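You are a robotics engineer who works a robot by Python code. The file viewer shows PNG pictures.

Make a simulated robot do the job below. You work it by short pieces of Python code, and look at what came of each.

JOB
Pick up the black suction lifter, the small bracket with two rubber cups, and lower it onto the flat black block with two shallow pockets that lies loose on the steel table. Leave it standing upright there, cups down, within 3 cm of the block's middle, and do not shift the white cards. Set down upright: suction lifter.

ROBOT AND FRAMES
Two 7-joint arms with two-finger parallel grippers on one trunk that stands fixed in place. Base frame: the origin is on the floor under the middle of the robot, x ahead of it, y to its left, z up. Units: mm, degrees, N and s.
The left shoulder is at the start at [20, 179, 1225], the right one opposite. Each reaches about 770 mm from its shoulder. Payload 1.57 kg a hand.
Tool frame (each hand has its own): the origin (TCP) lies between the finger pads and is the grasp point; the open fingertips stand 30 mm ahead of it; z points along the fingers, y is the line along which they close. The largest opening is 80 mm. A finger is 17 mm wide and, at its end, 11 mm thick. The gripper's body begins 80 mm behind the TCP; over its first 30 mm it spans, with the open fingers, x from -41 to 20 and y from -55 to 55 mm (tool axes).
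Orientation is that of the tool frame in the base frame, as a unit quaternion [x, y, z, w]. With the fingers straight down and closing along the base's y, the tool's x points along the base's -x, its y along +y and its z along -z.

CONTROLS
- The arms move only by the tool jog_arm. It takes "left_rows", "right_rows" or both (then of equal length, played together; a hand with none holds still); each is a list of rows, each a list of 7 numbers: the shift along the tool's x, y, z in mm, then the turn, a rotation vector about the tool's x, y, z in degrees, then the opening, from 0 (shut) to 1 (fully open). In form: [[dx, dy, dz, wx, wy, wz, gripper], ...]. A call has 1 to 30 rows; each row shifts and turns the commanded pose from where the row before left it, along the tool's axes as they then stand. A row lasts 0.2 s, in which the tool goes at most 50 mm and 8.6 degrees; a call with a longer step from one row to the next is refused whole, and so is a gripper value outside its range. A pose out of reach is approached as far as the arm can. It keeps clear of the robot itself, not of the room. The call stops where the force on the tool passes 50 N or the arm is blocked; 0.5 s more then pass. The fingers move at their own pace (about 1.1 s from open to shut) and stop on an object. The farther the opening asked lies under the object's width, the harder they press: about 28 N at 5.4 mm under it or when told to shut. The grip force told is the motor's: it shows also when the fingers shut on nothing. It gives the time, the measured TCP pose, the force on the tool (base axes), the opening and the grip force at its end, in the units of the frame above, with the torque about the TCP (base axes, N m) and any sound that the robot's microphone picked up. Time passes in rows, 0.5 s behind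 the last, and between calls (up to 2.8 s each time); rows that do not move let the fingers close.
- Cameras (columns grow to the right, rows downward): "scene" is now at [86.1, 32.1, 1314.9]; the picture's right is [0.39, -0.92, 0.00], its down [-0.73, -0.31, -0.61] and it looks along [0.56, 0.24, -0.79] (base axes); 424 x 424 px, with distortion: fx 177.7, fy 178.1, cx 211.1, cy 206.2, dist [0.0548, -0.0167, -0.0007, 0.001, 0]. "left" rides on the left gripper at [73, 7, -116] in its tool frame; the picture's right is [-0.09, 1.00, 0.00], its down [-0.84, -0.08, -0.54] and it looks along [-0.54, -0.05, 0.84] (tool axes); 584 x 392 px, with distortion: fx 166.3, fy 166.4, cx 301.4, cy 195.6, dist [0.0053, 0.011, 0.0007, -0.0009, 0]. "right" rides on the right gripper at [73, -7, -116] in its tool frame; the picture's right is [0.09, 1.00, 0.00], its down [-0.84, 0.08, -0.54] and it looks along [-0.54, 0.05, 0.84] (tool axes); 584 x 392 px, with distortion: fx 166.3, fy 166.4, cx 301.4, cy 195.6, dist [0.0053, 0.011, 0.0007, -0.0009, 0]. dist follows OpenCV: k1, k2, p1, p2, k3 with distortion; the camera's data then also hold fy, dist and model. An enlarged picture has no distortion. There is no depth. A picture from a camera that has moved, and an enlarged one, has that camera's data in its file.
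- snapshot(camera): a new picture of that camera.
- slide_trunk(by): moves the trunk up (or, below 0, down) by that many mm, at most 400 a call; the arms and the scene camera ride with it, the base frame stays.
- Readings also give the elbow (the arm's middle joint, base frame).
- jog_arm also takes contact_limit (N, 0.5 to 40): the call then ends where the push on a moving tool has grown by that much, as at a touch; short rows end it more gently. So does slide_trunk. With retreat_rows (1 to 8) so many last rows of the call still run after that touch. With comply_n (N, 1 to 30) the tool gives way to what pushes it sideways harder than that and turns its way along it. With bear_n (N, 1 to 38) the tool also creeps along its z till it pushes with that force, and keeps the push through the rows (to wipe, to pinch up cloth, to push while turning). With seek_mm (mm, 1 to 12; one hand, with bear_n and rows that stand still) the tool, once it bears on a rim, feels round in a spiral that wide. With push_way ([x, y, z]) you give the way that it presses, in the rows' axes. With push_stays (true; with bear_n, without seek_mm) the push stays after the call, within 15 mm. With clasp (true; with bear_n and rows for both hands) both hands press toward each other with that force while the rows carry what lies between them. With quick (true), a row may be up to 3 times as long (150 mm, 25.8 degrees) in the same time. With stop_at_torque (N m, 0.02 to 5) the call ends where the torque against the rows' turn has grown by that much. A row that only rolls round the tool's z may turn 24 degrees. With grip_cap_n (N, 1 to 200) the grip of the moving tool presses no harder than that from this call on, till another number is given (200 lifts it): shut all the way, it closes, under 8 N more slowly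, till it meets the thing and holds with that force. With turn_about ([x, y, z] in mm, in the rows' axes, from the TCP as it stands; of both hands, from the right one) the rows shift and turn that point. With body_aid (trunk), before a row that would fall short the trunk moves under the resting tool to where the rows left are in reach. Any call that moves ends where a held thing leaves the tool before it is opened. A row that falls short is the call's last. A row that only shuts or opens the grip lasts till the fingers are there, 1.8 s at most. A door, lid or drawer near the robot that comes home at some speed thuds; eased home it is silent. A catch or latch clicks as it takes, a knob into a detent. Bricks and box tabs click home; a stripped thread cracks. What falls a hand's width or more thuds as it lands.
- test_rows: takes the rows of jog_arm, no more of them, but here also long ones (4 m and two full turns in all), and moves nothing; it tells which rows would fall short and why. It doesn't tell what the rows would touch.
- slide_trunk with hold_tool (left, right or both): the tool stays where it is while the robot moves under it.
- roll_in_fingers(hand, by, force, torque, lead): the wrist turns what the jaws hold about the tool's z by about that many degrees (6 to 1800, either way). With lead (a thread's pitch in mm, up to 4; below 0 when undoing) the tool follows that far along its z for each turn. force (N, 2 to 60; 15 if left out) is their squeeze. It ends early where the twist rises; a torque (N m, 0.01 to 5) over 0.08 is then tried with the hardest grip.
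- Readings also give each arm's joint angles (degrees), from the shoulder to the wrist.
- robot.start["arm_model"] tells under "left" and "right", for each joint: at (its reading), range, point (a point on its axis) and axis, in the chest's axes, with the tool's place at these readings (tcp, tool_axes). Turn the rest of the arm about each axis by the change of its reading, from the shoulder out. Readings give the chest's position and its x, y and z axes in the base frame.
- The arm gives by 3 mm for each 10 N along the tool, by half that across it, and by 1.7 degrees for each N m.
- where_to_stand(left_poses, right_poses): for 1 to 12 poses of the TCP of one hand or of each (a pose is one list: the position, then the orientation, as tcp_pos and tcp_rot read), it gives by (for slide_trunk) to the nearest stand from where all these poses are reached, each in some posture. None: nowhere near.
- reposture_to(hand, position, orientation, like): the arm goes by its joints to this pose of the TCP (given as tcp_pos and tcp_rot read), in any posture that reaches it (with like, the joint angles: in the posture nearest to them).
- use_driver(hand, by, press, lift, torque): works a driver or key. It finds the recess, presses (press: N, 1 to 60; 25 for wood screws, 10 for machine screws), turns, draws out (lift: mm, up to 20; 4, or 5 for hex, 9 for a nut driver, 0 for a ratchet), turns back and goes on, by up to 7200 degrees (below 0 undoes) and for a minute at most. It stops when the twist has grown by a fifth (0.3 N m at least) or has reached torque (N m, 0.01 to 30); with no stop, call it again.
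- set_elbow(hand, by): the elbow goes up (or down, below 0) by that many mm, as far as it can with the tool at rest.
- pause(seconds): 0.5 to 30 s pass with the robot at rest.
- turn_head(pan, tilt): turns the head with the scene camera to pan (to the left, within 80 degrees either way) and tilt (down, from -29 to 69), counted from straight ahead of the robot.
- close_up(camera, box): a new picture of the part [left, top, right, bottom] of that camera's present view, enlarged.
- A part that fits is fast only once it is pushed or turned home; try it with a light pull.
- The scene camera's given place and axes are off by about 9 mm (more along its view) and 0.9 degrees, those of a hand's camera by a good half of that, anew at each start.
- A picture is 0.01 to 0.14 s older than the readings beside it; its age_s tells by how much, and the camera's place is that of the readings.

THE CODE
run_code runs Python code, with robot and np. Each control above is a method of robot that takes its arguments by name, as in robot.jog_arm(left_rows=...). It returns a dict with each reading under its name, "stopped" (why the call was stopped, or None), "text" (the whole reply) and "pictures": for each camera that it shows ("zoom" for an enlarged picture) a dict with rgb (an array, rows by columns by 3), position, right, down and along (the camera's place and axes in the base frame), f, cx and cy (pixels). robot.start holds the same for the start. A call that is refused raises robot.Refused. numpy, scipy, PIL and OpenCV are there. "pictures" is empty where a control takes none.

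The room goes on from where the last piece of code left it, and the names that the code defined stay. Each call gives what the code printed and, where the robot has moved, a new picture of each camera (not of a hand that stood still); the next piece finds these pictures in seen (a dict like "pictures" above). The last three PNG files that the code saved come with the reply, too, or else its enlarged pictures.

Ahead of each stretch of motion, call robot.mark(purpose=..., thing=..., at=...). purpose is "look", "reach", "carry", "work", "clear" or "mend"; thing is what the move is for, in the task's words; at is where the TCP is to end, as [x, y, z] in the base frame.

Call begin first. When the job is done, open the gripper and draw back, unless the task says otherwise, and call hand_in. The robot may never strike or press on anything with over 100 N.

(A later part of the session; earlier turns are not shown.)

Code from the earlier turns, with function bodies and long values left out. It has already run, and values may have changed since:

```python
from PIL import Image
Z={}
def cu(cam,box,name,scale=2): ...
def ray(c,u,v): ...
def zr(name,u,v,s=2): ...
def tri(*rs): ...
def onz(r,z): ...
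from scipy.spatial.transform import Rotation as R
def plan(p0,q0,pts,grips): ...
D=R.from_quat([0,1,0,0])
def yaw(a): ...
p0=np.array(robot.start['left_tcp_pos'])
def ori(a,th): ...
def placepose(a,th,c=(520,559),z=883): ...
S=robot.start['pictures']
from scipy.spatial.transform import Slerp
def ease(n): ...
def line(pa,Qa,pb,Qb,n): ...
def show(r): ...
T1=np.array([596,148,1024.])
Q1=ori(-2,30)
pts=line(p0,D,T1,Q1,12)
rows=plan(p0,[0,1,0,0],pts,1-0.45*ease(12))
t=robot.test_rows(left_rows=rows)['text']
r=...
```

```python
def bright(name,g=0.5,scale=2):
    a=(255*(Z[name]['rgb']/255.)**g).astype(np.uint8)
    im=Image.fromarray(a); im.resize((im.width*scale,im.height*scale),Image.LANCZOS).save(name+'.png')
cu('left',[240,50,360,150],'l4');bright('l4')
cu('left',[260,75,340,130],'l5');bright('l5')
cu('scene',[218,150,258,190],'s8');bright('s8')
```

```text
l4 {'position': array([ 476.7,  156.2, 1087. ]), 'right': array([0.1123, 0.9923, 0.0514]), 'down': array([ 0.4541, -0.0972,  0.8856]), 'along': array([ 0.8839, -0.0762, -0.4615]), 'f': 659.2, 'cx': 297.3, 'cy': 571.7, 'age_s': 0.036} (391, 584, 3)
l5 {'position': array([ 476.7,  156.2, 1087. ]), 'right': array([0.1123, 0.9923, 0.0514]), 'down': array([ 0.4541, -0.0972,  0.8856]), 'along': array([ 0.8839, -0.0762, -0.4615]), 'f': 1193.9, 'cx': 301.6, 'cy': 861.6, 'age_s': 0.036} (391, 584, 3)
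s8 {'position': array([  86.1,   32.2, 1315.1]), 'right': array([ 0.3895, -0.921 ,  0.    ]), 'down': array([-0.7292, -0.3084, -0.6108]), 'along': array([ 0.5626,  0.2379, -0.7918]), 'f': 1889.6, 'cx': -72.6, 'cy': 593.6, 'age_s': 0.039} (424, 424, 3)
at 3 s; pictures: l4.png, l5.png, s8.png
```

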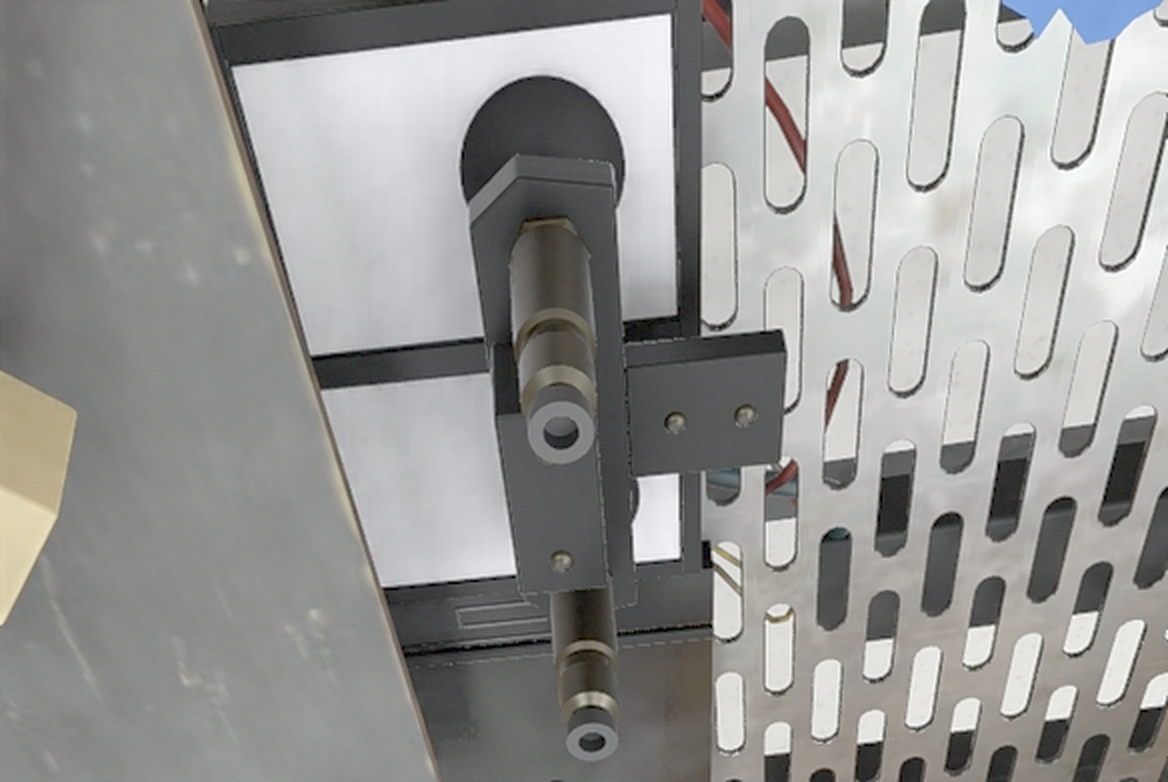

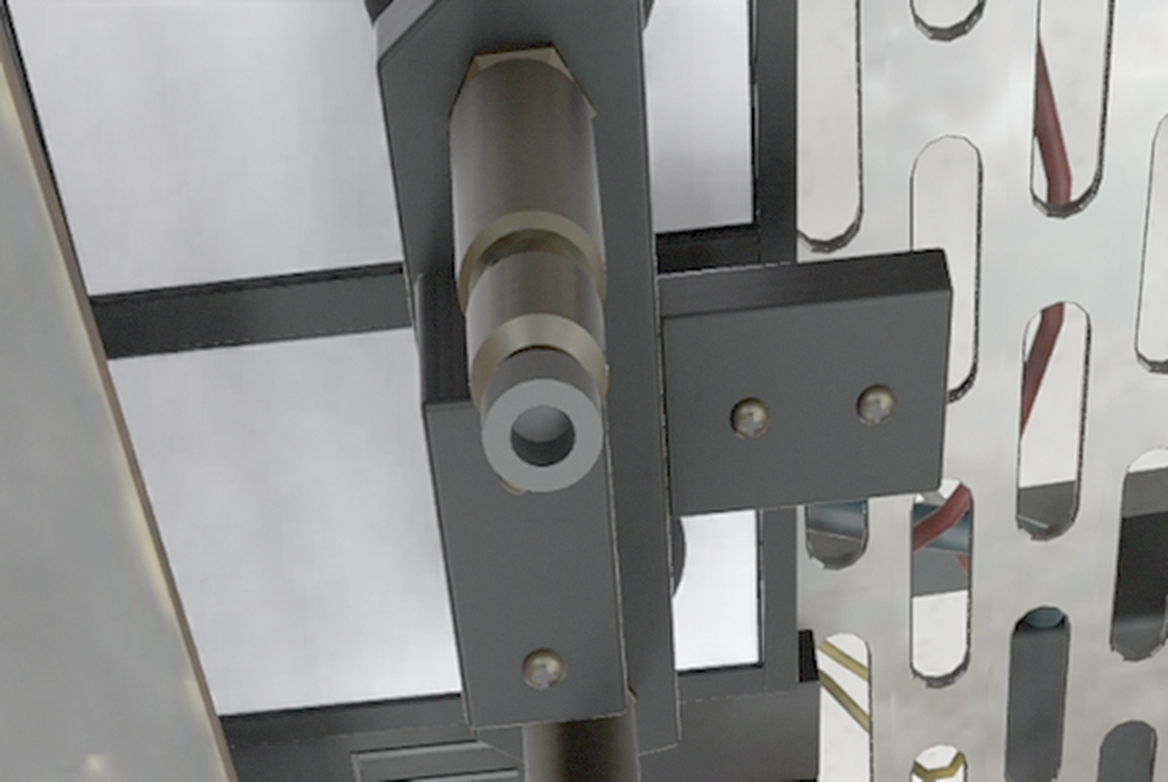

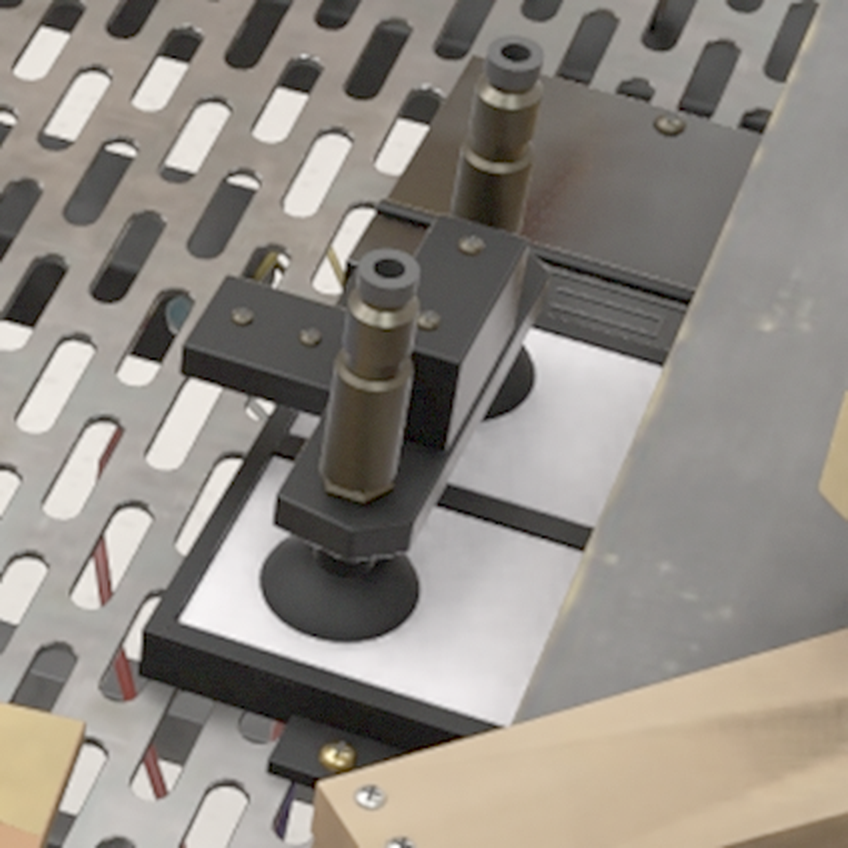

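```python
for n,a,b,c in [('cardc',(196,580),(544,352),(671,14)),('scr1',(246,338),(621,616),(745,415)),('scr2',(300,353),(558,618),(675,423)),('cup',(324,553),(455,421),(543,165))]:
    print(n,'all',tri(zr('s1',*a),zr('l1',*b),zr('l4',*c)),'LL',tri(zr('l1',*b),zr('l4',*c)),'SL',tri(zr('s1',*a),zr('l4',*c)))
for n,a,c in [('near top',(389,267),(560,432)),('far top',(515,51),(592,741)),('far screw',(471,244),(561,561)),('blk nearR',(460,362),(497,415)),('blk farR',(529,240),(520,594)),('blk farL',(437,216),(607,587)),('tab nearL',(183,345),(786,351)),('tab farL',(229,276),(780,461)),('bar nearL',(278,497),(612,185))]:
    print(n,tri(zr('s8',*a),zr('l4',*c)))
for z in (865,869,873):
    print(z,[onz(zr('l5',*p),z) for p in [(427,404),(469,727),(626,714),(606,450)]])
print([onz(zr('l4',*p),849) for p in [(612,185),(636,603)]],[onz(zr('l4',*p),897) for p in [(560,432),(592,741)]])
# fingertips in the camera: check of the camera's mount
Qn=R.from_quat(r['left_tcp_rot']);pn=np.array(r['left_tcp_pos'])
for p in [(405,236),(746,203)]:
    o,d=zr('l3',*p);o=Qn.inv().apply(o-pn);d=Qn.inv().apply(d);print('tip',o+d*(30-o[2])/d[2])
```

```text
cardc all (array([586. , 174.1, 820.6]), [3.1, 1.2, 3.8]) LL (array([589. , 171.8, 817.5]), [1.9, 1.9]) SL (array([584.1, 173.2, 822.8]), [3.4, 3.4])
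scr1 all (array([640.7, 183.3, 847.1]), [3.0, 1.5, 4.1]) LL (array([645.1, 181. , 843.2]), [2.1, 2.1]) SL (array([634.3, 181.4, 853.6]), [3.3, 3.3])
scr2 all (array([639.8, 169.7, 847.6]), [2.9, 1.4, 4.1]) LL (array([644.5, 167.2, 843.4]), [2.0, 2.0]) SL (array([633.1, 168. , 854.7]), [3.1, 3.1])
cup all (array([604.4, 149.5, 822.5]), [2.6, 1.4, 3.5]) LL (array([607.6, 147.3, 819.4]), [1.9, 1.9]) SL (array([601.5, 148.7, 825.8]), [2.9, 2.9])
near top (array([600.5, 148.3, 901. ]), [2.5, 2.5])
far top (array([656.8, 145.2, 908.2]), [1.5, 1.5])
far screw (array([641.1, 143.5, 878. ]), [2.3, 2.3])
blk nearR (array([614.7, 136.6, 873.3]), [2.4, 2.4])
blk farR (array([648.1, 134.6, 876.7]), [2.3, 2.3])
blk farL (array([649. , 151.7, 876.4]), [2.8, 2.8])
tab nearL (array([624.7, 189.5, 851.5]), [3.6, 3.6])
tab farL (array([645. , 188. , 853.3]), [3.3, 3.3])
bar nearL (array([594.4, 160.5, 849.4]), [3.2, 3.2])
865 [array([621.9, 133.9, 865. ]), array([659.8, 131.8, 865. ]), array([660.8, 149.3, 865. ]), array([629.3, 150.6, 865. ])]
869 [array([619.3, 134.3, 869. ]), array([656.5, 132.3, 869. ]), array([657.5, 149.5, 869. ]), array([626.5, 150.7, 869. ])]
873 [array([616.7, 134.7, 873. ]), array([653.2, 132.7, 873. ]), array([654.2, 149.6, 873. ]), array([623.8, 150.8, 873. ])]
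[array([596.3, 157.8, 849. ]), array([679.4, 154.6, 849. ])] [array([605. , 146.1, 897. ]), array([670. , 143.5, 897. ])]
tip [ 15.23411876 -27.72942699  30.        ]
tip [15.65561765 20.66713061 30.        ]
at 3 s; pictures: none, as the robot has not moved
```

```python
print('wood corner',onz(zr('s2',373,316),887))
T2=np.array([601,147,935.]);Q2=ori(-2.2,30)
rows=plan(T1,Q1.as_quat(),line(T1,Q1,T2,Q2,6),[.55]*6)
t=robot.test_rows(left_rows=rows)['text'];print(t)
if 'every row' in t:
    robot.mark(purpose='reach',thing='suction lifter',at=T2.tolist())
    r=robot.jog_arm(left_rows=rows);show(r)
    cu('left',[240,75,360,185],'l6');bright('l6')
    cu('scene',[213,135,273,195],'s9');bright('s9')
```

```text
wood corner [619.9  71.9 887. ]
every row is in reach
time: 4.5
left_tcp_pos: [602.7, 146.8, 936.3]
left_tcp_rot: [0.017, 0.966, -0.003, 0.257]
left_contact_force: [0.4, 0.8, 0.2]
left_ft_torque: [-0.01, -0.01, 0.0]
left_gripper_width: 44.2
left_finger_force: 0.0
left_joint angles: [55.9, 22.6, -48.4, 70.1, 35.9, -75.0, 30.4]
left_elbow: [261.8, 272.0, 1084.8]
right_tcp_pos: [452.9, -290.7, 1039.4]
right_tcp_rot: [0.0, 1.0, 0.0, 0.0]
right_contact_force: [0.6, 0.0, -0.1]
right_ft_torque: [-0.01, -0.03, -0.01]
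right_gripper_width: 80.0
right_finger_force: 0.0
right_joint angles: [74.9, 52.8, -62.3, 86.2, -100.4, 104.7, -150.1]
right_elbow: [213.7, -395.5, 1188.4]
left joints allow a turn about the tool's z of: [220.0, -180.0]
trunk travel left (down, up): [-278.0, 292.0]
chest position: [-0.1, 0.6, 1224.9]
chest axes: [[1.0, 0.0, 0.0], [0.0, 1.0, 0.0], [0.0, 0.0, 1.0]]
head pan, tilt: [22.9, 52.4]
l6 {'position': array([482.5, 156.2, 999.7]), 'right': array([0.1127, 0.9924, 0.0497]), 'down': array([ 0.4548, -0.0961,  0.8854]), 'along': array([ 0.8834, -0.0772, -0.4622]), 'f': 594.7, 'cx': 296.7, 'cy': 429.1, 'age_s': 0.052} (391, 584, 3)
s9 {'position': array([  86.1,   32.1, 1315.1]), 'right': array([ 0.3895, -0.921 ,  0.    ]), 'down': array([-0.7292, -0.3084, -0.6108]), 'along': array([ 0.5626,  0.2379, -0.7918]), 'f': 1265.7, 'cx': -13.4, 'cy': 502.0, 'age_s': 0.022} (424, 424, 3)
at 5 s; pictures: scene, left, l6.png, s9.png
```

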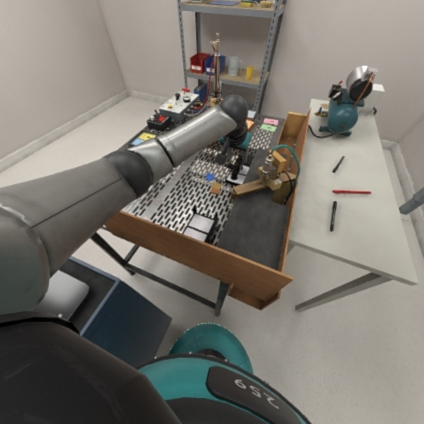

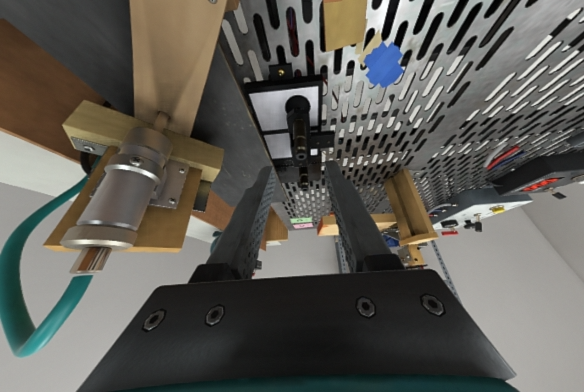

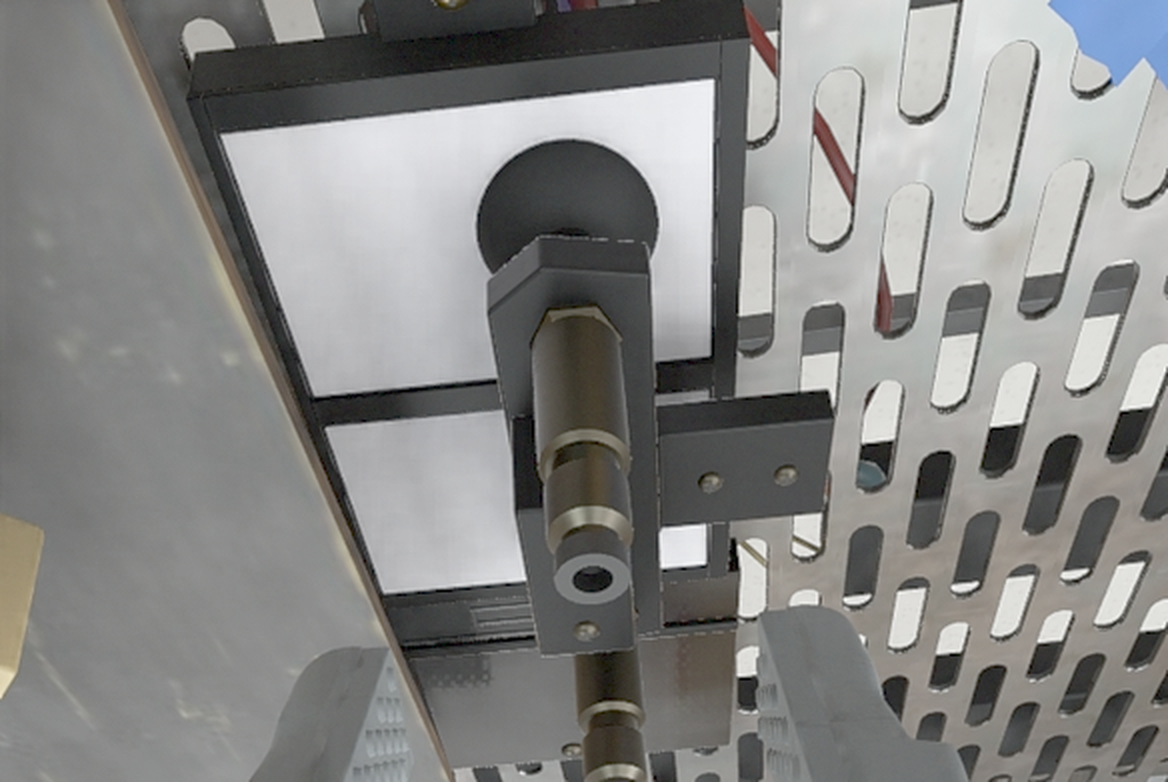

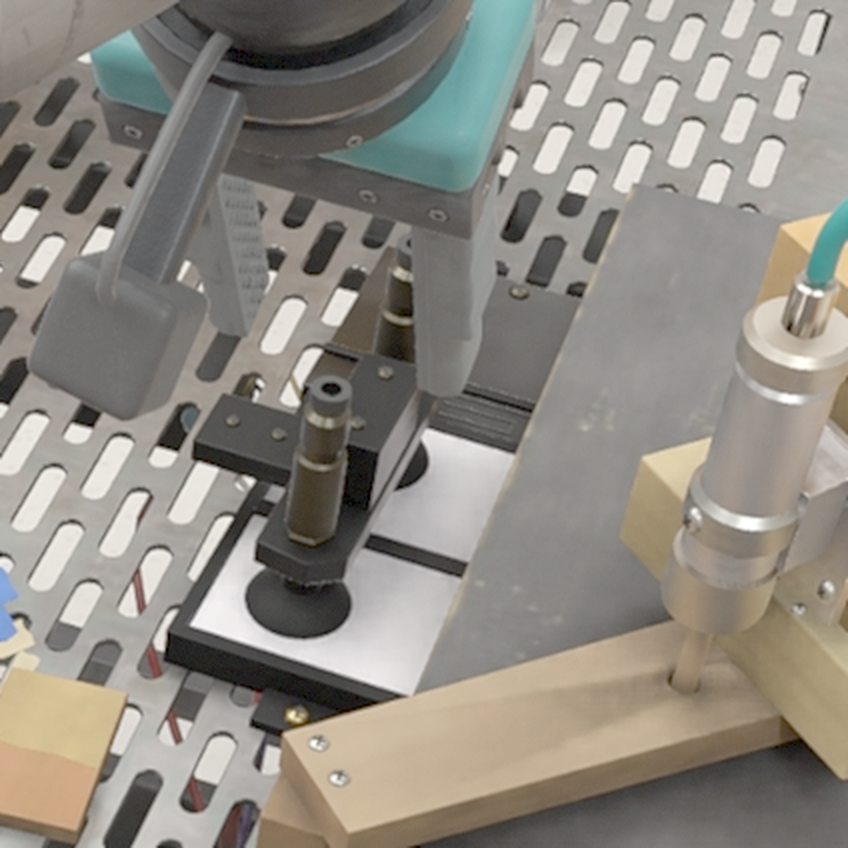

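```python
from scipy.optimize import least_squares
P_l6=(np.array(r['left_tcp_pos']),R.from_quat(r['left_tcp_rot']))
P_0=(p0,D)
Z['L6full']=seen['left']
def camray(name,u,v,e):
    c=Z[name]
    o,d=(ray(c,u,v) if 'dist' in c else zr(name,u,v))
    M=np.array([c['right'],c['down'],c['along']]).T
    k=e[0:6] if name[0] in 'sS' else e[6:12]
    return o+M@k[:3], M@R.from_rotvec(k[3:],degrees=True).apply(M.T@d)
obs={
'cardc':[('s1',196,580),('l1',544,352),('l4',671,14),('l6',714,80)],
'scr1':[('s1',246,338),('l1',621,616),('l4',745,415),('l6',786,475)],
'scr2':[('s1',300,353),('l1',558,618),('l4',675,423),('l6',710,482)],
'cup':[('s1',324,553),('l1',455,421),('l4',543,165),('l6',568,221)],
'neartop':[('s8',389,267),('l4',560,432),('l6',592,578)],
'fartop':[('s8',515,51),('l4',592,741)],
'farscrew':[('s8',471,244),('l4',561,561),('l6',586,631)],
'nearscrew':[('s1',394,340),('l1',404,687)],
'blkNR':[('s8',460,362),('l4',497,415),('l6',516,510)],
'blkFR':[('s8',529,240),('l4',520,594),('l6',540,655)],
'blkFL':[('s8',437,216),('l4',607,587),('l6',636,649)],
'tabNL':[('s8',183,345),('l4',786,351),('l6',832,417)],
'tabFL':[('s8',229,276),('l4',780,461),('l6',822,512)],
'barNL':[('s8',278,497),('l4',612,185),('l6',646,274)],
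'brass':[('s1',322,689),('l1',363,291)],
'blockC':[('s3',619,416),('l2',359,558)],
}
names=list(obs)
def res(x):
    e=x[:12];sx,sy1,sy2,sz=x[12:16];P=x[16:].reshape(-1,3);out=[]
    def add(nm,u,v,p,s):
        o,d=camray(nm,u,v,e);out.extend(np.cross(p-o,d)/s)
    for n,p in zip(names,P):
        for nm,u,v in obs[n]: add(nm,u,v,p,0.6 if nm in('l1','l2') else 0.4)
    def tp(PP,t): return PP[0]+PP[1].apply(t)
    add('l6',389,648,tp(P_l6,[8.5,-22.1,30]),1.5);add('l6',759,612,tp(P_l6,[8.5,22.1,30]),1.5)
    add('s9',246,337,tp(P_l6,[8.5,22.1,30]),1.5)
    for (u,v),y in zip([(155,320),(215,314),(366,306),(433,305)],[-sy1,-sy2,sy2,sy1]): add('L6full',u,v,tp(P_l6,[sx,y,sz]),0.5)
    for (u,v),y in zip([(437,214),(367,196),(132,131)],[-sy1,-sy2,sy1]): add('s9',u,v,tp(P_l6,[sx,y,sz]),0.5)
    for (u,v),y in zip([(485,604),(455,590),(382,566),(353,558)],[-sy1,-sy2,sy2,sy1]): add('s6',u,v,tp(P_0,[sx,y,sz]),1.0)
    out.extend(e/np.array([5,5,8,.6,.6,.6,3,3,5,.4,.4,.4]))
    return np.array(out)
x0=np.concatenate([np.zeros(12),[20,40,20,-85]]+[tri(*[zr(*o) for o in obs[n]])[0] for n in names])
sol=least_squares(res,x0,loss='soft_l1');E=sol.x[:12]
print(E.round(2),sol.x[12:16].round(1),sol.cost)
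PT=dict(zip(names,sol.x[16:].reshape(-1,3)))
for n in names:print(n,PT[n].round(1))
print(res(sol.x)[-12-42:-12].reshape(-1,3).round(1))
```

```text
[-0.8  -6.31  4.92 -0.13  0.57  0.24  2.17  3.44  6.95 -0.29  0.38  0.57] [ 21.4  33.4  18.5 -92. ] 14.719907051049628
cardc [599.7 175.2 812.9]
scr1 [656.1 184.2 839.6]
scr2 [655.4 170.3 839.8]
cup [619.  150.1 813.8]
neartop [620.  149.5 889.2]
fartop [687.9 146.7 889.6]
farscrew [666.2 144.7 861.8]
nearscrew [643.7 146.  860.6]
blkNR [634.7 137.2 860.5]
blkFR [673.8 135.2 860.2]
blkFL [675.1 153.4 860.1]
tabNL [644.7 192.3 838.9]
tabFL [668.6 191.6 838. ]
barNL [611.3 162.  838.9]
brass [584.2 137.9 805.8]
blockC [578.1 506.4 810.6]
[[-0.2  0.4 -0.4]
 [ 0.8  0.4  1. ]
 [ 1.   0.4  1.4]
 [ 0.   0.1  0.4]
 [ 0.2  0.4  0.1]
 [ 0.1 -0.2 -0.3]
 [ 0.4 -0.8 -0.1]
 [-0.2  0.3 -0.3]
 [-0.3  0.5 -0.2]
 [ 0.  -0.3 -0.1]
 [-0.9  1.1  0.7]
 [ 0.1 -0.1 -0.1]
 [ 0.6 -0.5 -0.2]
 [ 0.5 -0.2  0.1]]
at 5 s; pictures: none, as the robot has not moved
```

```python
cu('left',[250,150,350,235],'l7');bright('l7',.7)
cu('left',[300,0,420,100],'l8');bright('l8',.7)
cu('left',[40,80,240,290],'l9');bright('l9',.7)
J=sol.jac;C=np.linalg.inv(J.T@J);print(np.sqrt(np.diag(C))[:16].round(2));print(np.sqrt(np.diag(C))[16:].reshape(-1,3).round(1)[[1,4,8,15]])
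for n in ['cardc','scr1','neartop','blkNR','blkFR']:
    print(n,tri(*[camray(*o,E) for o in obs[n] if o[0] in('l4','l6')]))
```

```text
l7 {'position': array([482.5, 156.2, 999.7]), 'right': array([0.1127, 0.9924, 0.0497]), 'down': array([ 0.4548, -0.0961,  0.8854]), 'along': array([ 0.8834, -0.0772, -0.4622]), 'f': 766.7, 'cx': 298.2, 'cy': 210.0, 'age_s': 0.052} (391, 584, 3)
l8 {'position': array([482.5, 156.2, 999.7]), 'right': array([0.1127, 0.9924, 0.0497]), 'down': array([ 0.4548, -0.0961,  0.8854]), 'along': array([ 0.8834, -0.0772, -0.4622]), 'f': 676.6, 'cx': 55.5, 'cy': 776.7, 'age_s': 0.052} (391, 584, 3)
l9 {'position': array([482.5, 156.2, 999.7]), 'right': array([0.1127, 0.9924, 0.0497]), 'down': array([ 0.4548, -0.0961,  0.8854]), 'along': array([ 0.8834, -0.0772, -0.4622]), 'f': 312.2, 'cx': 576.8, 'cy': 215.5, 'age_s': 0.052} (391, 584, 3)
[1.98 2.53 2.29 0.22 0.19 0.15 0.32 1.4  2.82 0.2  0.14 0.09 1.16 0.34
 0.36 2.87]
[[3.6 0.6 2.8]
 [3.3 0.5 2.8]
 [3.5 0.5 2.8]
 [4.1 2.1 4.2]]
cardc (array([598. , 175. , 816.1]), [0.2, 0.2])
scr1 (array([655.3, 184.2, 840.6]), [0.1, 0.1])
neartop (array([620.5, 149.4, 888.6]), [0.2, 0.2])
blkNR (array([634.7, 137.2, 860.4]), [0.0, 0.0])
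blkFR (array([674.8, 135. , 859.4]), [0.0, 0.0])
at 5 s; pictures: l7.png, l8.png, l9.png
```

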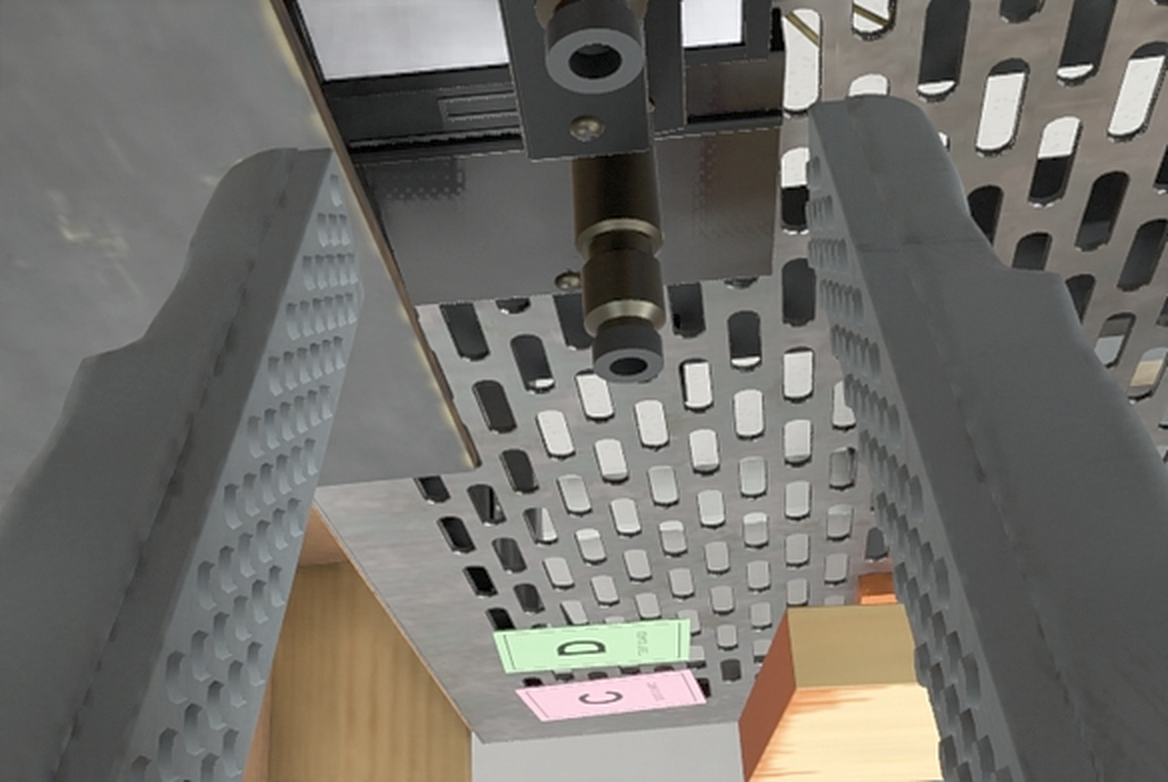

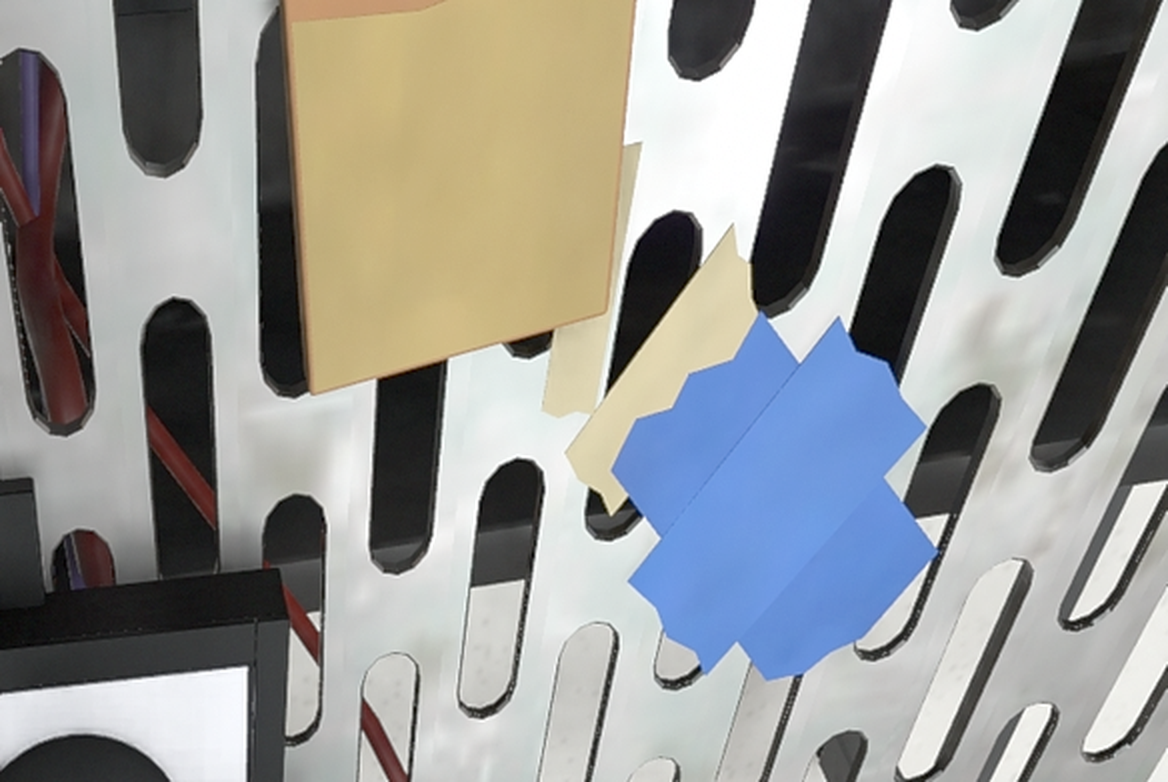

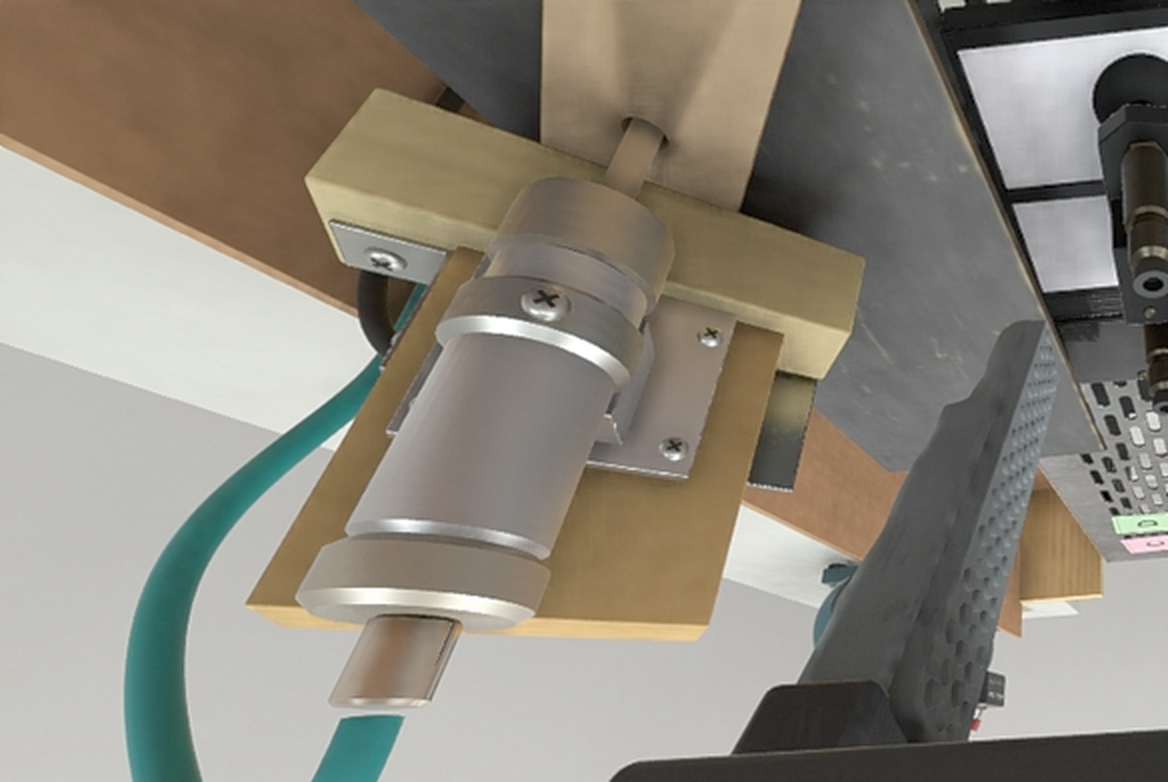

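```python
obs['fartop'].append(('l7',628,364))
obs['tape1']=[('l1',778,186),('l8',733,224)]
obs['tape2']=[('l1',983,294),('l8',938,550)]
obs['tape3']=[('l1',797,300),('l8',628,580)]
obs['woodc']=[('s1',119,661),('l1',556,244),('l8',311,394)]
obs['D1']=[('s4',727,724),('l3',515,440),('l7',493,631)]
obs['D2']=[('s4',631,702),('l3',646,431),('l7',691,619)]
obs['boardc']=[('s4',533,715),('l3',702,377),('l7',796,688)]
obs['blockwood']=[('s2',373,316),('l9',851,330)]
obs['cylscrew']=[('s2',404,352),('l9',545,300)]
names=list(obs)
def fit():
    global sol,E,PT,names
    names=list(obs)
    x0=np.concatenate([E,[21,33.4,18.5,-92]]+[tri(*[camray(*o,E) for o in obs[n]])[0] for n in names])
    sol=least_squares(res,x0,loss='soft_l1');E=sol.x[:12]
    print(E.round(2),sol.x[12:16].round(1),sol.cost)
    PT=dict(zip(names,sol.x[16:].reshape(-1,3)))
    for n in names:print(n,PT[n].round(1))
fit()
c=(PT['blkNR']+PT['blkFL'])/2;print('block top centre',c)
ax=Q2.apply([0,0,1])
tip=np.array([c[0]+7,c[1]-0.3,PT['barNL'][2]+7.5]);G=tip-30*ax;print('grasp',G)
T3=G-14*ax
rows=plan(T2,Q2.as_quat(),line(T2,Q2,T3,Q2,6),[.55]*6)
t=robot.test_rows(left_rows=rows+[[0,0,14,0,0,0,.55]])['text'];print(t)
if 'every row' in t and np.linalg.norm(G-[647,145.6,872.5])<6:
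    robot.mark(purpose='reach',thing='suction lifter',at=T3.tolist())
    r=robot.jog_arm(left_rows=rows);show(r)
    cu('left',[230,100,370,220],'l10');bright('l10')
    cu('scene',[213,140,273,200],'s10');bright('s10')
```

```text
[ 1.4  -5.9   3.76 -0.1   0.33  0.23  2.57  4.18  5.47 -0.18  0.32  0.6 ] [ 21.6  33.5  18.7 -93.3] 33.994495433409845
cardc [598.1 175.5 814.5]
scr1 [654.3 184.5 841.2]
scr2 [653.6 170.6 841.3]
cup [617.2 150.4 815.4]
neartop [618.7 149.8 890.3]
fartop [687.1 147.  890. ]
farscrew [664.5 145.1 863.2]
nearscrew [642.  146.3 862. ]
blkNR [633.2 137.6 861.8]
blkFR [671.9 135.6 861.8]
blkFL [673.2 153.7 861.7]
tabNL [643.  192.5 840.4]
tabFL [666.8 191.8 839.6]
barNL [609.8 162.3 840.3]
brass [582.6 138.3 807.4]
blockC [574.5 505.1 814.3]
tape1 [564.7 232.1 803.2]
tape2 [602.7 269.8 803.9]
tape3 [600.9 228.6 803. ]
woodc [571.3 184.3 809. ]
D1 [1053.6   65.4  795.7]
D2 [1056.3  142.9  797.5]
boardc [810.4 170.7 904.2]
blockwood [616.7  68.  895. ]
cylscrew [562.   49.8 926.1]
block top centre [653.20451751 145.63869492 861.75137963]
grasp [645.21557376 145.91451206 873.74998361]
every row is in reach
time: 6.2
left_tcp_pos: [638.6, 145.5, 888.7]
left_tcp_rot: [0.016, 0.966, -0.002, 0.258]
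left_contact_force: [0.2, 0.7, -0.3]
left_ft_torque: [0.0, 0.0, -0.01]
left_gripper_width: 44.2
left_finger_force: 0.0
left_joint angles: [59.0, 13.5, -49.1, 45.8, 35.5, -61.6, 22.3]
left_elbow: [279.5, 228.8, 1091.2]
right_tcp_pos: [452.9, -290.7, 1039.4]
right_tcp_rot: [0.0, 1.0, 0.0, 0.0]
right_contact_force: [0.2, -0.1, 0.9]
right_ft_torque: [0.02, 0.03, 0.0]
right_gripper_width: 80.0
right_finger_force: 0.0
right_joint angles: [74.9, 52.8, -62.3, 86.2, -100.4, 104.7, -150.1]
right_elbow: [213.7, -395.5, 1188.4]
left joints allow a turn about the tool's z of: [200.0, -180.0]
trunk travel left (down, up): [-278.0, 292.0]
chest position: [-0.1, 0.7, 1224.9]
chest axes: [[1.0, 0.0, 0.0], [0.0, 1.0, -0.0001], [0.0, 0.0001, 1.0]]
head pan, tilt: [22.9, 52.4]
l10 {'position': array([516.5, 155.1, 951.4]), 'right': array([0.1117, 0.9925, 0.05  ]), 'down': array([ 0.454 , -0.0958,  0.8858]), 'along': array([ 0.884 , -0.0762, -0.4612]), 'f': 543.5, 'cx': 296.1, 'cy': 311.6, 'age_s': 0.042} (391, 584, 3)
s10 {'position': array([  86. ,   32.2, 1315.1]), 'right': array([ 3.895e-01, -9.210e-01,  1.000e-04]), 'down': array([-0.7292, -0.3085, -0.6108]), 'along': array([ 0.5626,  0.2379, -0.7918]), 'f': 1264.0, 'cx': -13.3, 'cy': 466.6, 'age_s': 0.046} (424, 424, 3)
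at 6 s; pictures: scene, left, l10.png, s10.png
```

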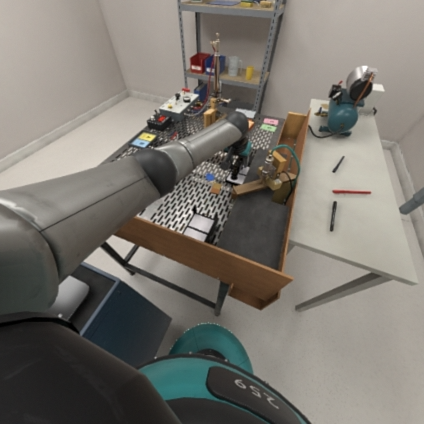

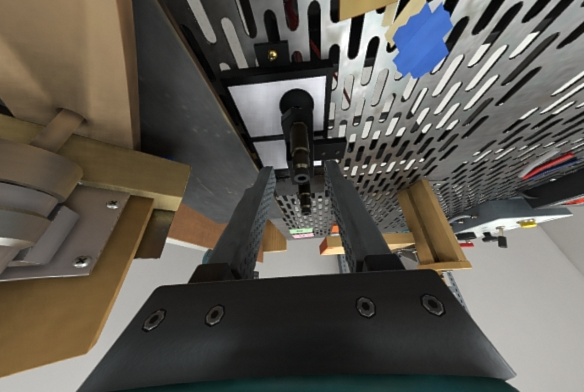

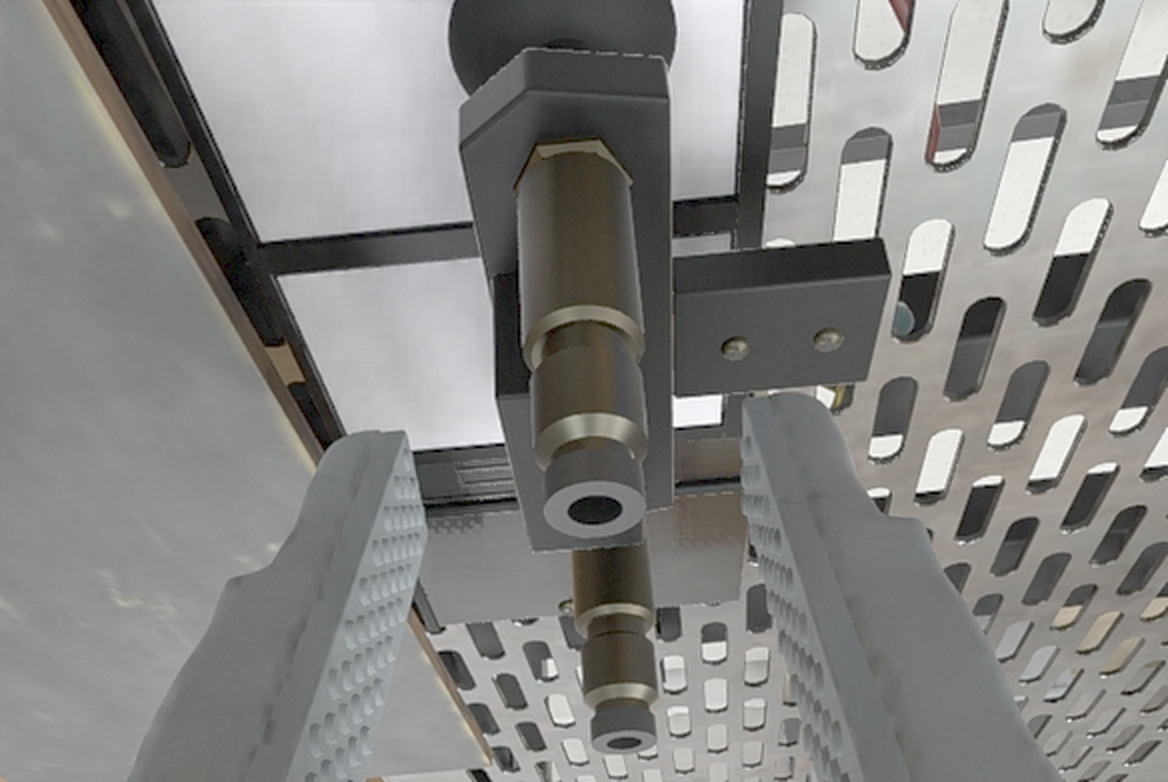

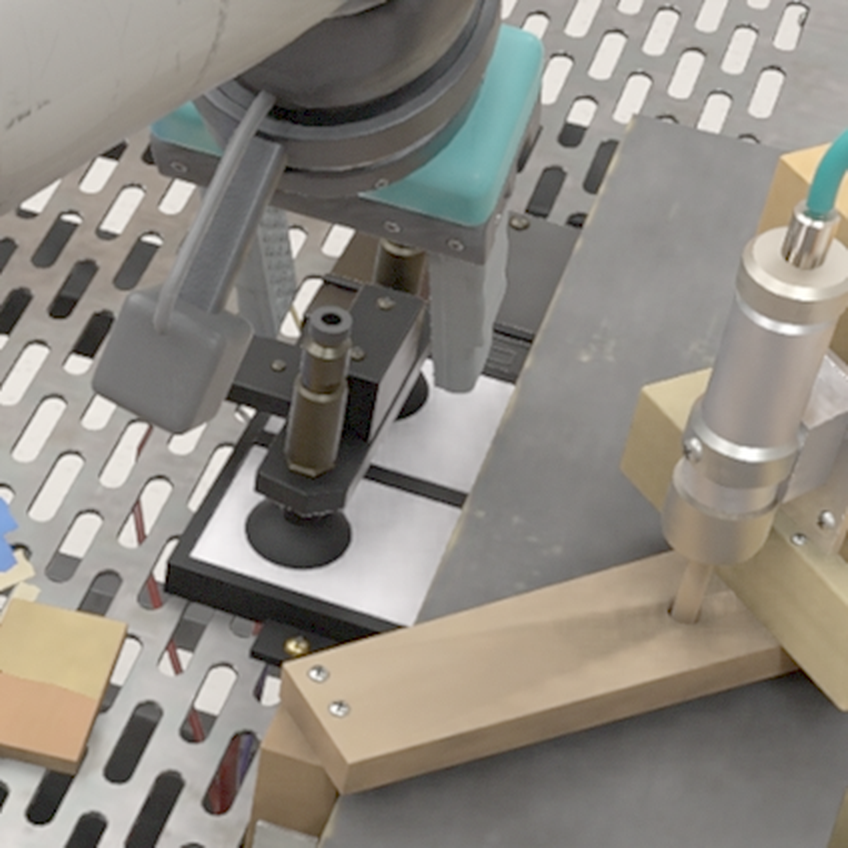

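```python
for n,p in dict(scr1=(828,340),scr2=(735,348),neartop=(594,509),fartop=(624,742),blkNR=(498,398),blkFR=(532,550),tabNL=(890,274),tabFL=(868,379),barNL=(668,97)).items(): obs[n].append(('l10',*p))
fit()
pn=np.array(r['left_tcp_pos']);Qn=R.from_quat(r['left_tcp_rot'])
for n in ['blkNR','blkFR','blkFL','neartop','fartop','scr2','tabNL','tabFL']: print(n,Qn.inv().apply(PT[n]-pn).round(1))
for p in [(406,432),(743,397)]:
    o,d=camray('l10',*p,E);o=Qn.inv().apply(o-pn);d=Qn.inv().apply(d);print('tip',o+d*(30-o[2])/d[2])
```

```text
[ 2.06 -5.68  2.72 -0.09  0.17  0.31  2.44  4.45  3.98 -0.11  0.4   0.71] [ 22.3  33.5  18.6 -94.7] 37.77201418248175
cardc [596.6 176.1 815.5]
scr1 [652.6 185.1 842.3]
scr2 [652.1 171.2 842.2]
cup [615.7 151.  816.4]
neartop [617.3 150.2 891.1]
fartop [685.6 147.6 890.8]
farscrew [662.8 145.6 864.2]
nearscrew [640.5 146.8 862.9]
blkNR [631.5 138.1 862.9]
blkFR [670.5 136.2 862.4]
blkFL [671.5 154.2 862.7]
tabNL [641.3 193.1 841.6]
tabFL [664.9 192.4 841. ]
barNL [608.3 163.  841.2]
brass [581.1 139.  808.3]
blockC [572.4 505.  816.7]
tape1 [563.3 232.7 804.2]
tape2 [601.2 270.3 805. ]
tape3 [599.5 229.1 804. ]
woodc [569.9 184.9 810. ]
D1 [1051.4   66.4  796.2]
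D2 [1054.1  143.8  798.1]
boardc [808.9 171.2 905. ]
blockwood [615.1  68.5 895.8]
cylscrew [560.6  50.2 926.9]
blkNR [18.8 -7.7 18.9]
blkFR [-14.8  -8.4  38.8]
blkFL [-15.3   9.7  38.8]
neartop [ 17.4   4.1 -12.8]
fartop [-41.7   3.6  21.5]
scr2 [12.3 25.9 46.7]
tabNL [22.6 47.5 41.6]
tabFL [ 2.5 47.5 53.9]
tip [ 10.78376914 -22.64460017  30.        ]
tip [11.06435373 25.04692271 30.        ]
at 6 s; pictures: none, as the robot has not moved
```

```python
G=np.array([644.5,145.3,874.])
robot.mark(purpose='reach',thing='suction lifter',at=G.tolist())
rows=plan(pn,Qn.as_quat(),[(pn+(G-pn)*s,Qn) for s in (.28,.56,.82,1)],[.55]*4)
r=robot.jog_arm(left_rows=rows,contact_limit=4);print(r['stopped'],r['left_tcp_pos'],r['left_contact_force'])
if not r['stopped']:
    r=robot.jog_arm(left_rows=[[0,0,0,0,0,0,0]],grip_cap_n=25);show(r)
cu('left',[230,100,370,220],'l11');bright('l11')
cu('scene',[213,140,273,200],'s11');bright('s11')
```

```text
None [644.4, 145.7, 871.1] [0.3, 0.3, 0.9]
time: 8.6
left_tcp_pos: [644.6, 145.9, 871.5]
left_tcp_rot: [0.019, 0.966, -0.007, 0.26]
left_contact_force: [-0.4, 0.1, 0.2]
left_mean force: [0.14, -0.22, 0.07]
left_ft_torque: [0.03, -0.02, 0.0]
left_gripper_width: 17.9
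left_finger_force: 22.3
left_joint angles: [59.9, 10.6, -48.6, 37.6, 36.4, -56.4, 18.5]
left_elbow: [278.3, 210.6, 1097.2]
right_tcp_pos: [452.9, -290.7, 1039.3]
right_tcp_rot: [0.0, 1.0, 0.0, 0.0]
right_contact_force: [-0.1, -0.7, 0.0]
right_mean force: [0.02, -0.13, -0.07]
right_ft_torque: [0.02, -0.01, 0.0]
right_gripper_width: 80.0
right_finger_force: 0.1
right_joint angles: [74.9, 52.8, -62.3, 86.2, -100.4, 104.7, -150.1]
right_elbow: [213.7, -395.5, 1188.4]
left joints allow a turn about the tool's z of: [200.0, -170.0]
trunk travel left (down, up): [-278.0, 292.0]
chest position: [-0.1, 0.6, 1224.9]
chest axes: [[1.0, 0.0, 0.0], [0.0, 1.0, 0.0], [0.0, 0.0, 1.0]]
head pan, tilt: [22.9, 52.4]
l11 {'position': array([524.5, 156.9, 936.1]), 'right': array([0.1195, 0.9919, 0.0428]), 'down': array([ 0.4488, -0.0925,  0.8889]), 'along': array([ 0.8856, -0.0871, -0.4562]), 'f': 543.5, 'cx': 296.1, 'cy': 311.6, 'age_s': 0.036} (391, 584, 3)
s11 {'position': array([  86. ,   32.1, 1315.1]), 'right': array([ 0.3895, -0.921 ,  0.    ]), 'down': array([-0.7292, -0.3084, -0.6109]), 'along': array([ 0.5626,  0.238 , -0.7917]), 'f': 1264.0, 'cx': -13.3, 'cy': 466.6, 'age_s': 0.039} (424, 424, 3)
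at 9 s; pictures: scene, left, l11.png, s11.png
```

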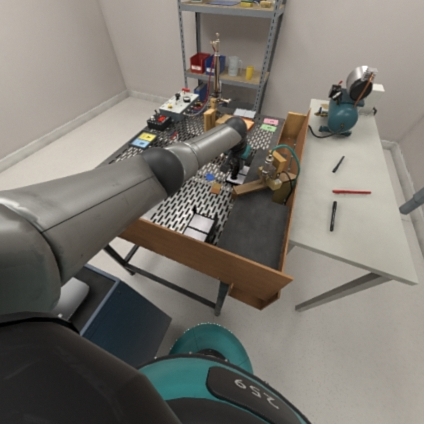

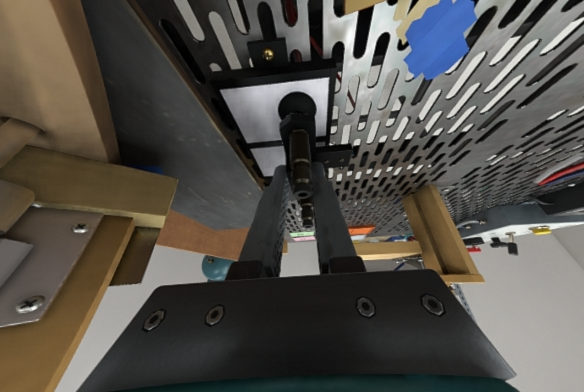

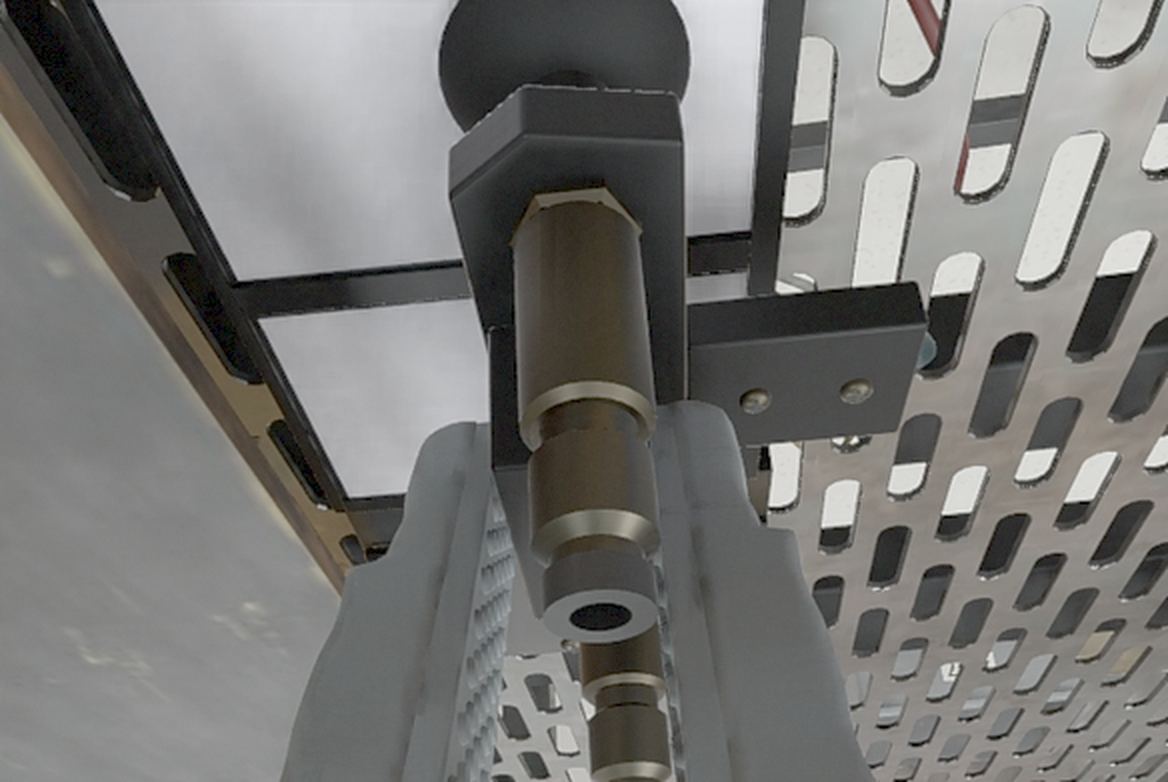

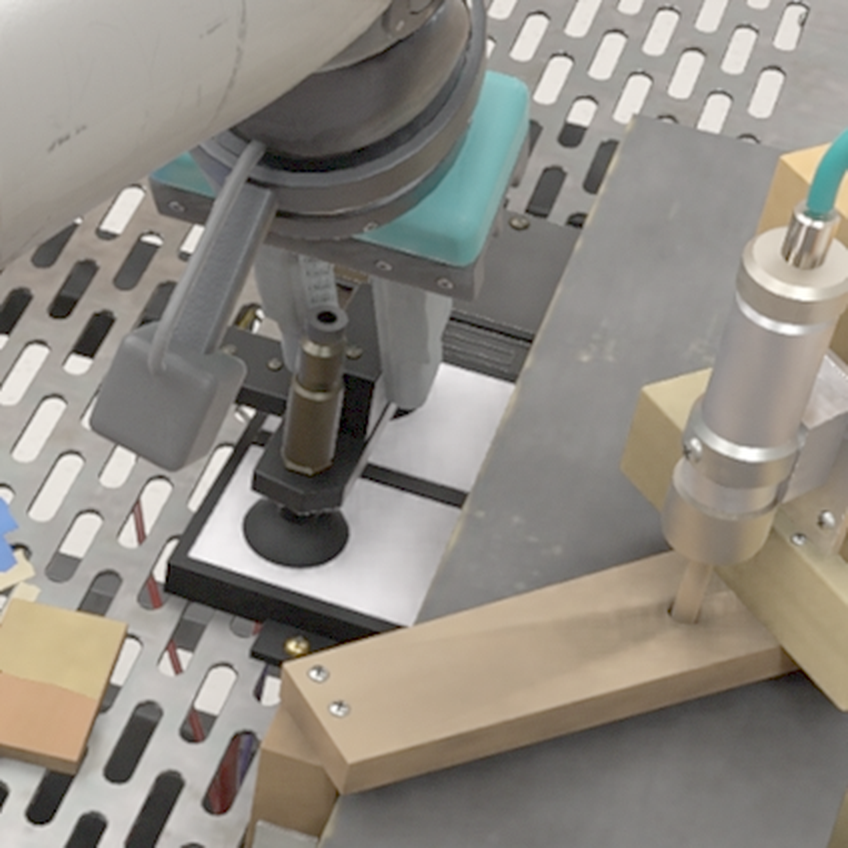

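```python
pg=np.array(r['left_tcp_pos']);Qg=R.from_quat(r['left_tcp_rot'])
T4=pg+[-2,1,45]
robot.mark(purpose='carry',thing='suction lifter',at=T4.tolist())
rows=plan(pg,Qg.as_quat(),[(pg+d,Qg) for d in ([0,0,2],[0,0,7],[0,0,16],[0,0,28],[-1,.5,39],[-2,1,45])],[0]*6)
r=robot.jog_arm(left_rows=rows);show(r)
cu('left',[230,100,370,220],'l12');bright('l12')
cu('scene',[213,140,273,200],'s12');bright('s12')
```

```text
time: 10.3
left_tcp_pos: [642.2, 148.0, 918.4]
left_tcp_rot: [0.019, 0.966, -0.007, 0.26]
left_contact_force: [-0.5, -0.1, -0.5]
left_ft_torque: [0.02, 0.0, -0.02]
left_gripper_width: 17.3
left_finger_force: 22.2
left_joint angles: [61.7, 15.4, -50.4, 48.7, 38.6, -64.6, 22.5]
left_elbow: [277.6, 236.6, 1103.4]
right_tcp_pos: [452.9, -290.7, 1039.2]
right_tcp_rot: [0.0, 1.0, 0.0, 0.0]
right_contact_force: [0.0, 1.1, 0.4]
right_ft_torque: [-0.05, 0.04, 0.01]
right_gripper_width: 80.0
right_finger_force: 0.1
right_joint angles: [74.9, 52.8, -62.3, 86.2, -100.4, 104.7, -150.1]
right_elbow: [211.2, -398.0, 1184.9]
left joints allow a turn about the tool's z of: [200.0, -180.0]
trunk travel left (down, up): [-278.0, 292.0]
chest position: [0.0, 0.7, 1224.5]
chest axes: [[1.0, 0.0, -0.0001], [0.0, 1.0, -0.0001], [0.0001, 0.0001, 1.0]]
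head pan, tilt: [22.9, 52.4]
l12 {'position': array([522.9, 157.9, 980.8]), 'right': array([0.1198, 0.9919, 0.0423]), 'down': array([ 0.4485, -0.0921,  0.889 ]), 'along': array([ 0.8857, -0.0875, -0.4559]), 'f': 543.5, 'cx': 296.1, 'cy': 311.6, 'age_s': 0.026} (391, 584, 3)
s12 {'position': array([  86.1,   32.2, 1314.6]), 'right': array([ 0.3895, -0.921 ,  0.    ]), 'down': array([-0.7293, -0.3084, -0.6107]), 'along': array([ 0.5625,  0.2379, -0.7918]), 'f': 1264.0, 'cx': -13.3, 'cy': 466.6, 'age_s': 0.029} (424, 424, 3)
at 10 s; pictures: scene, left, l12.png, s12.png
```

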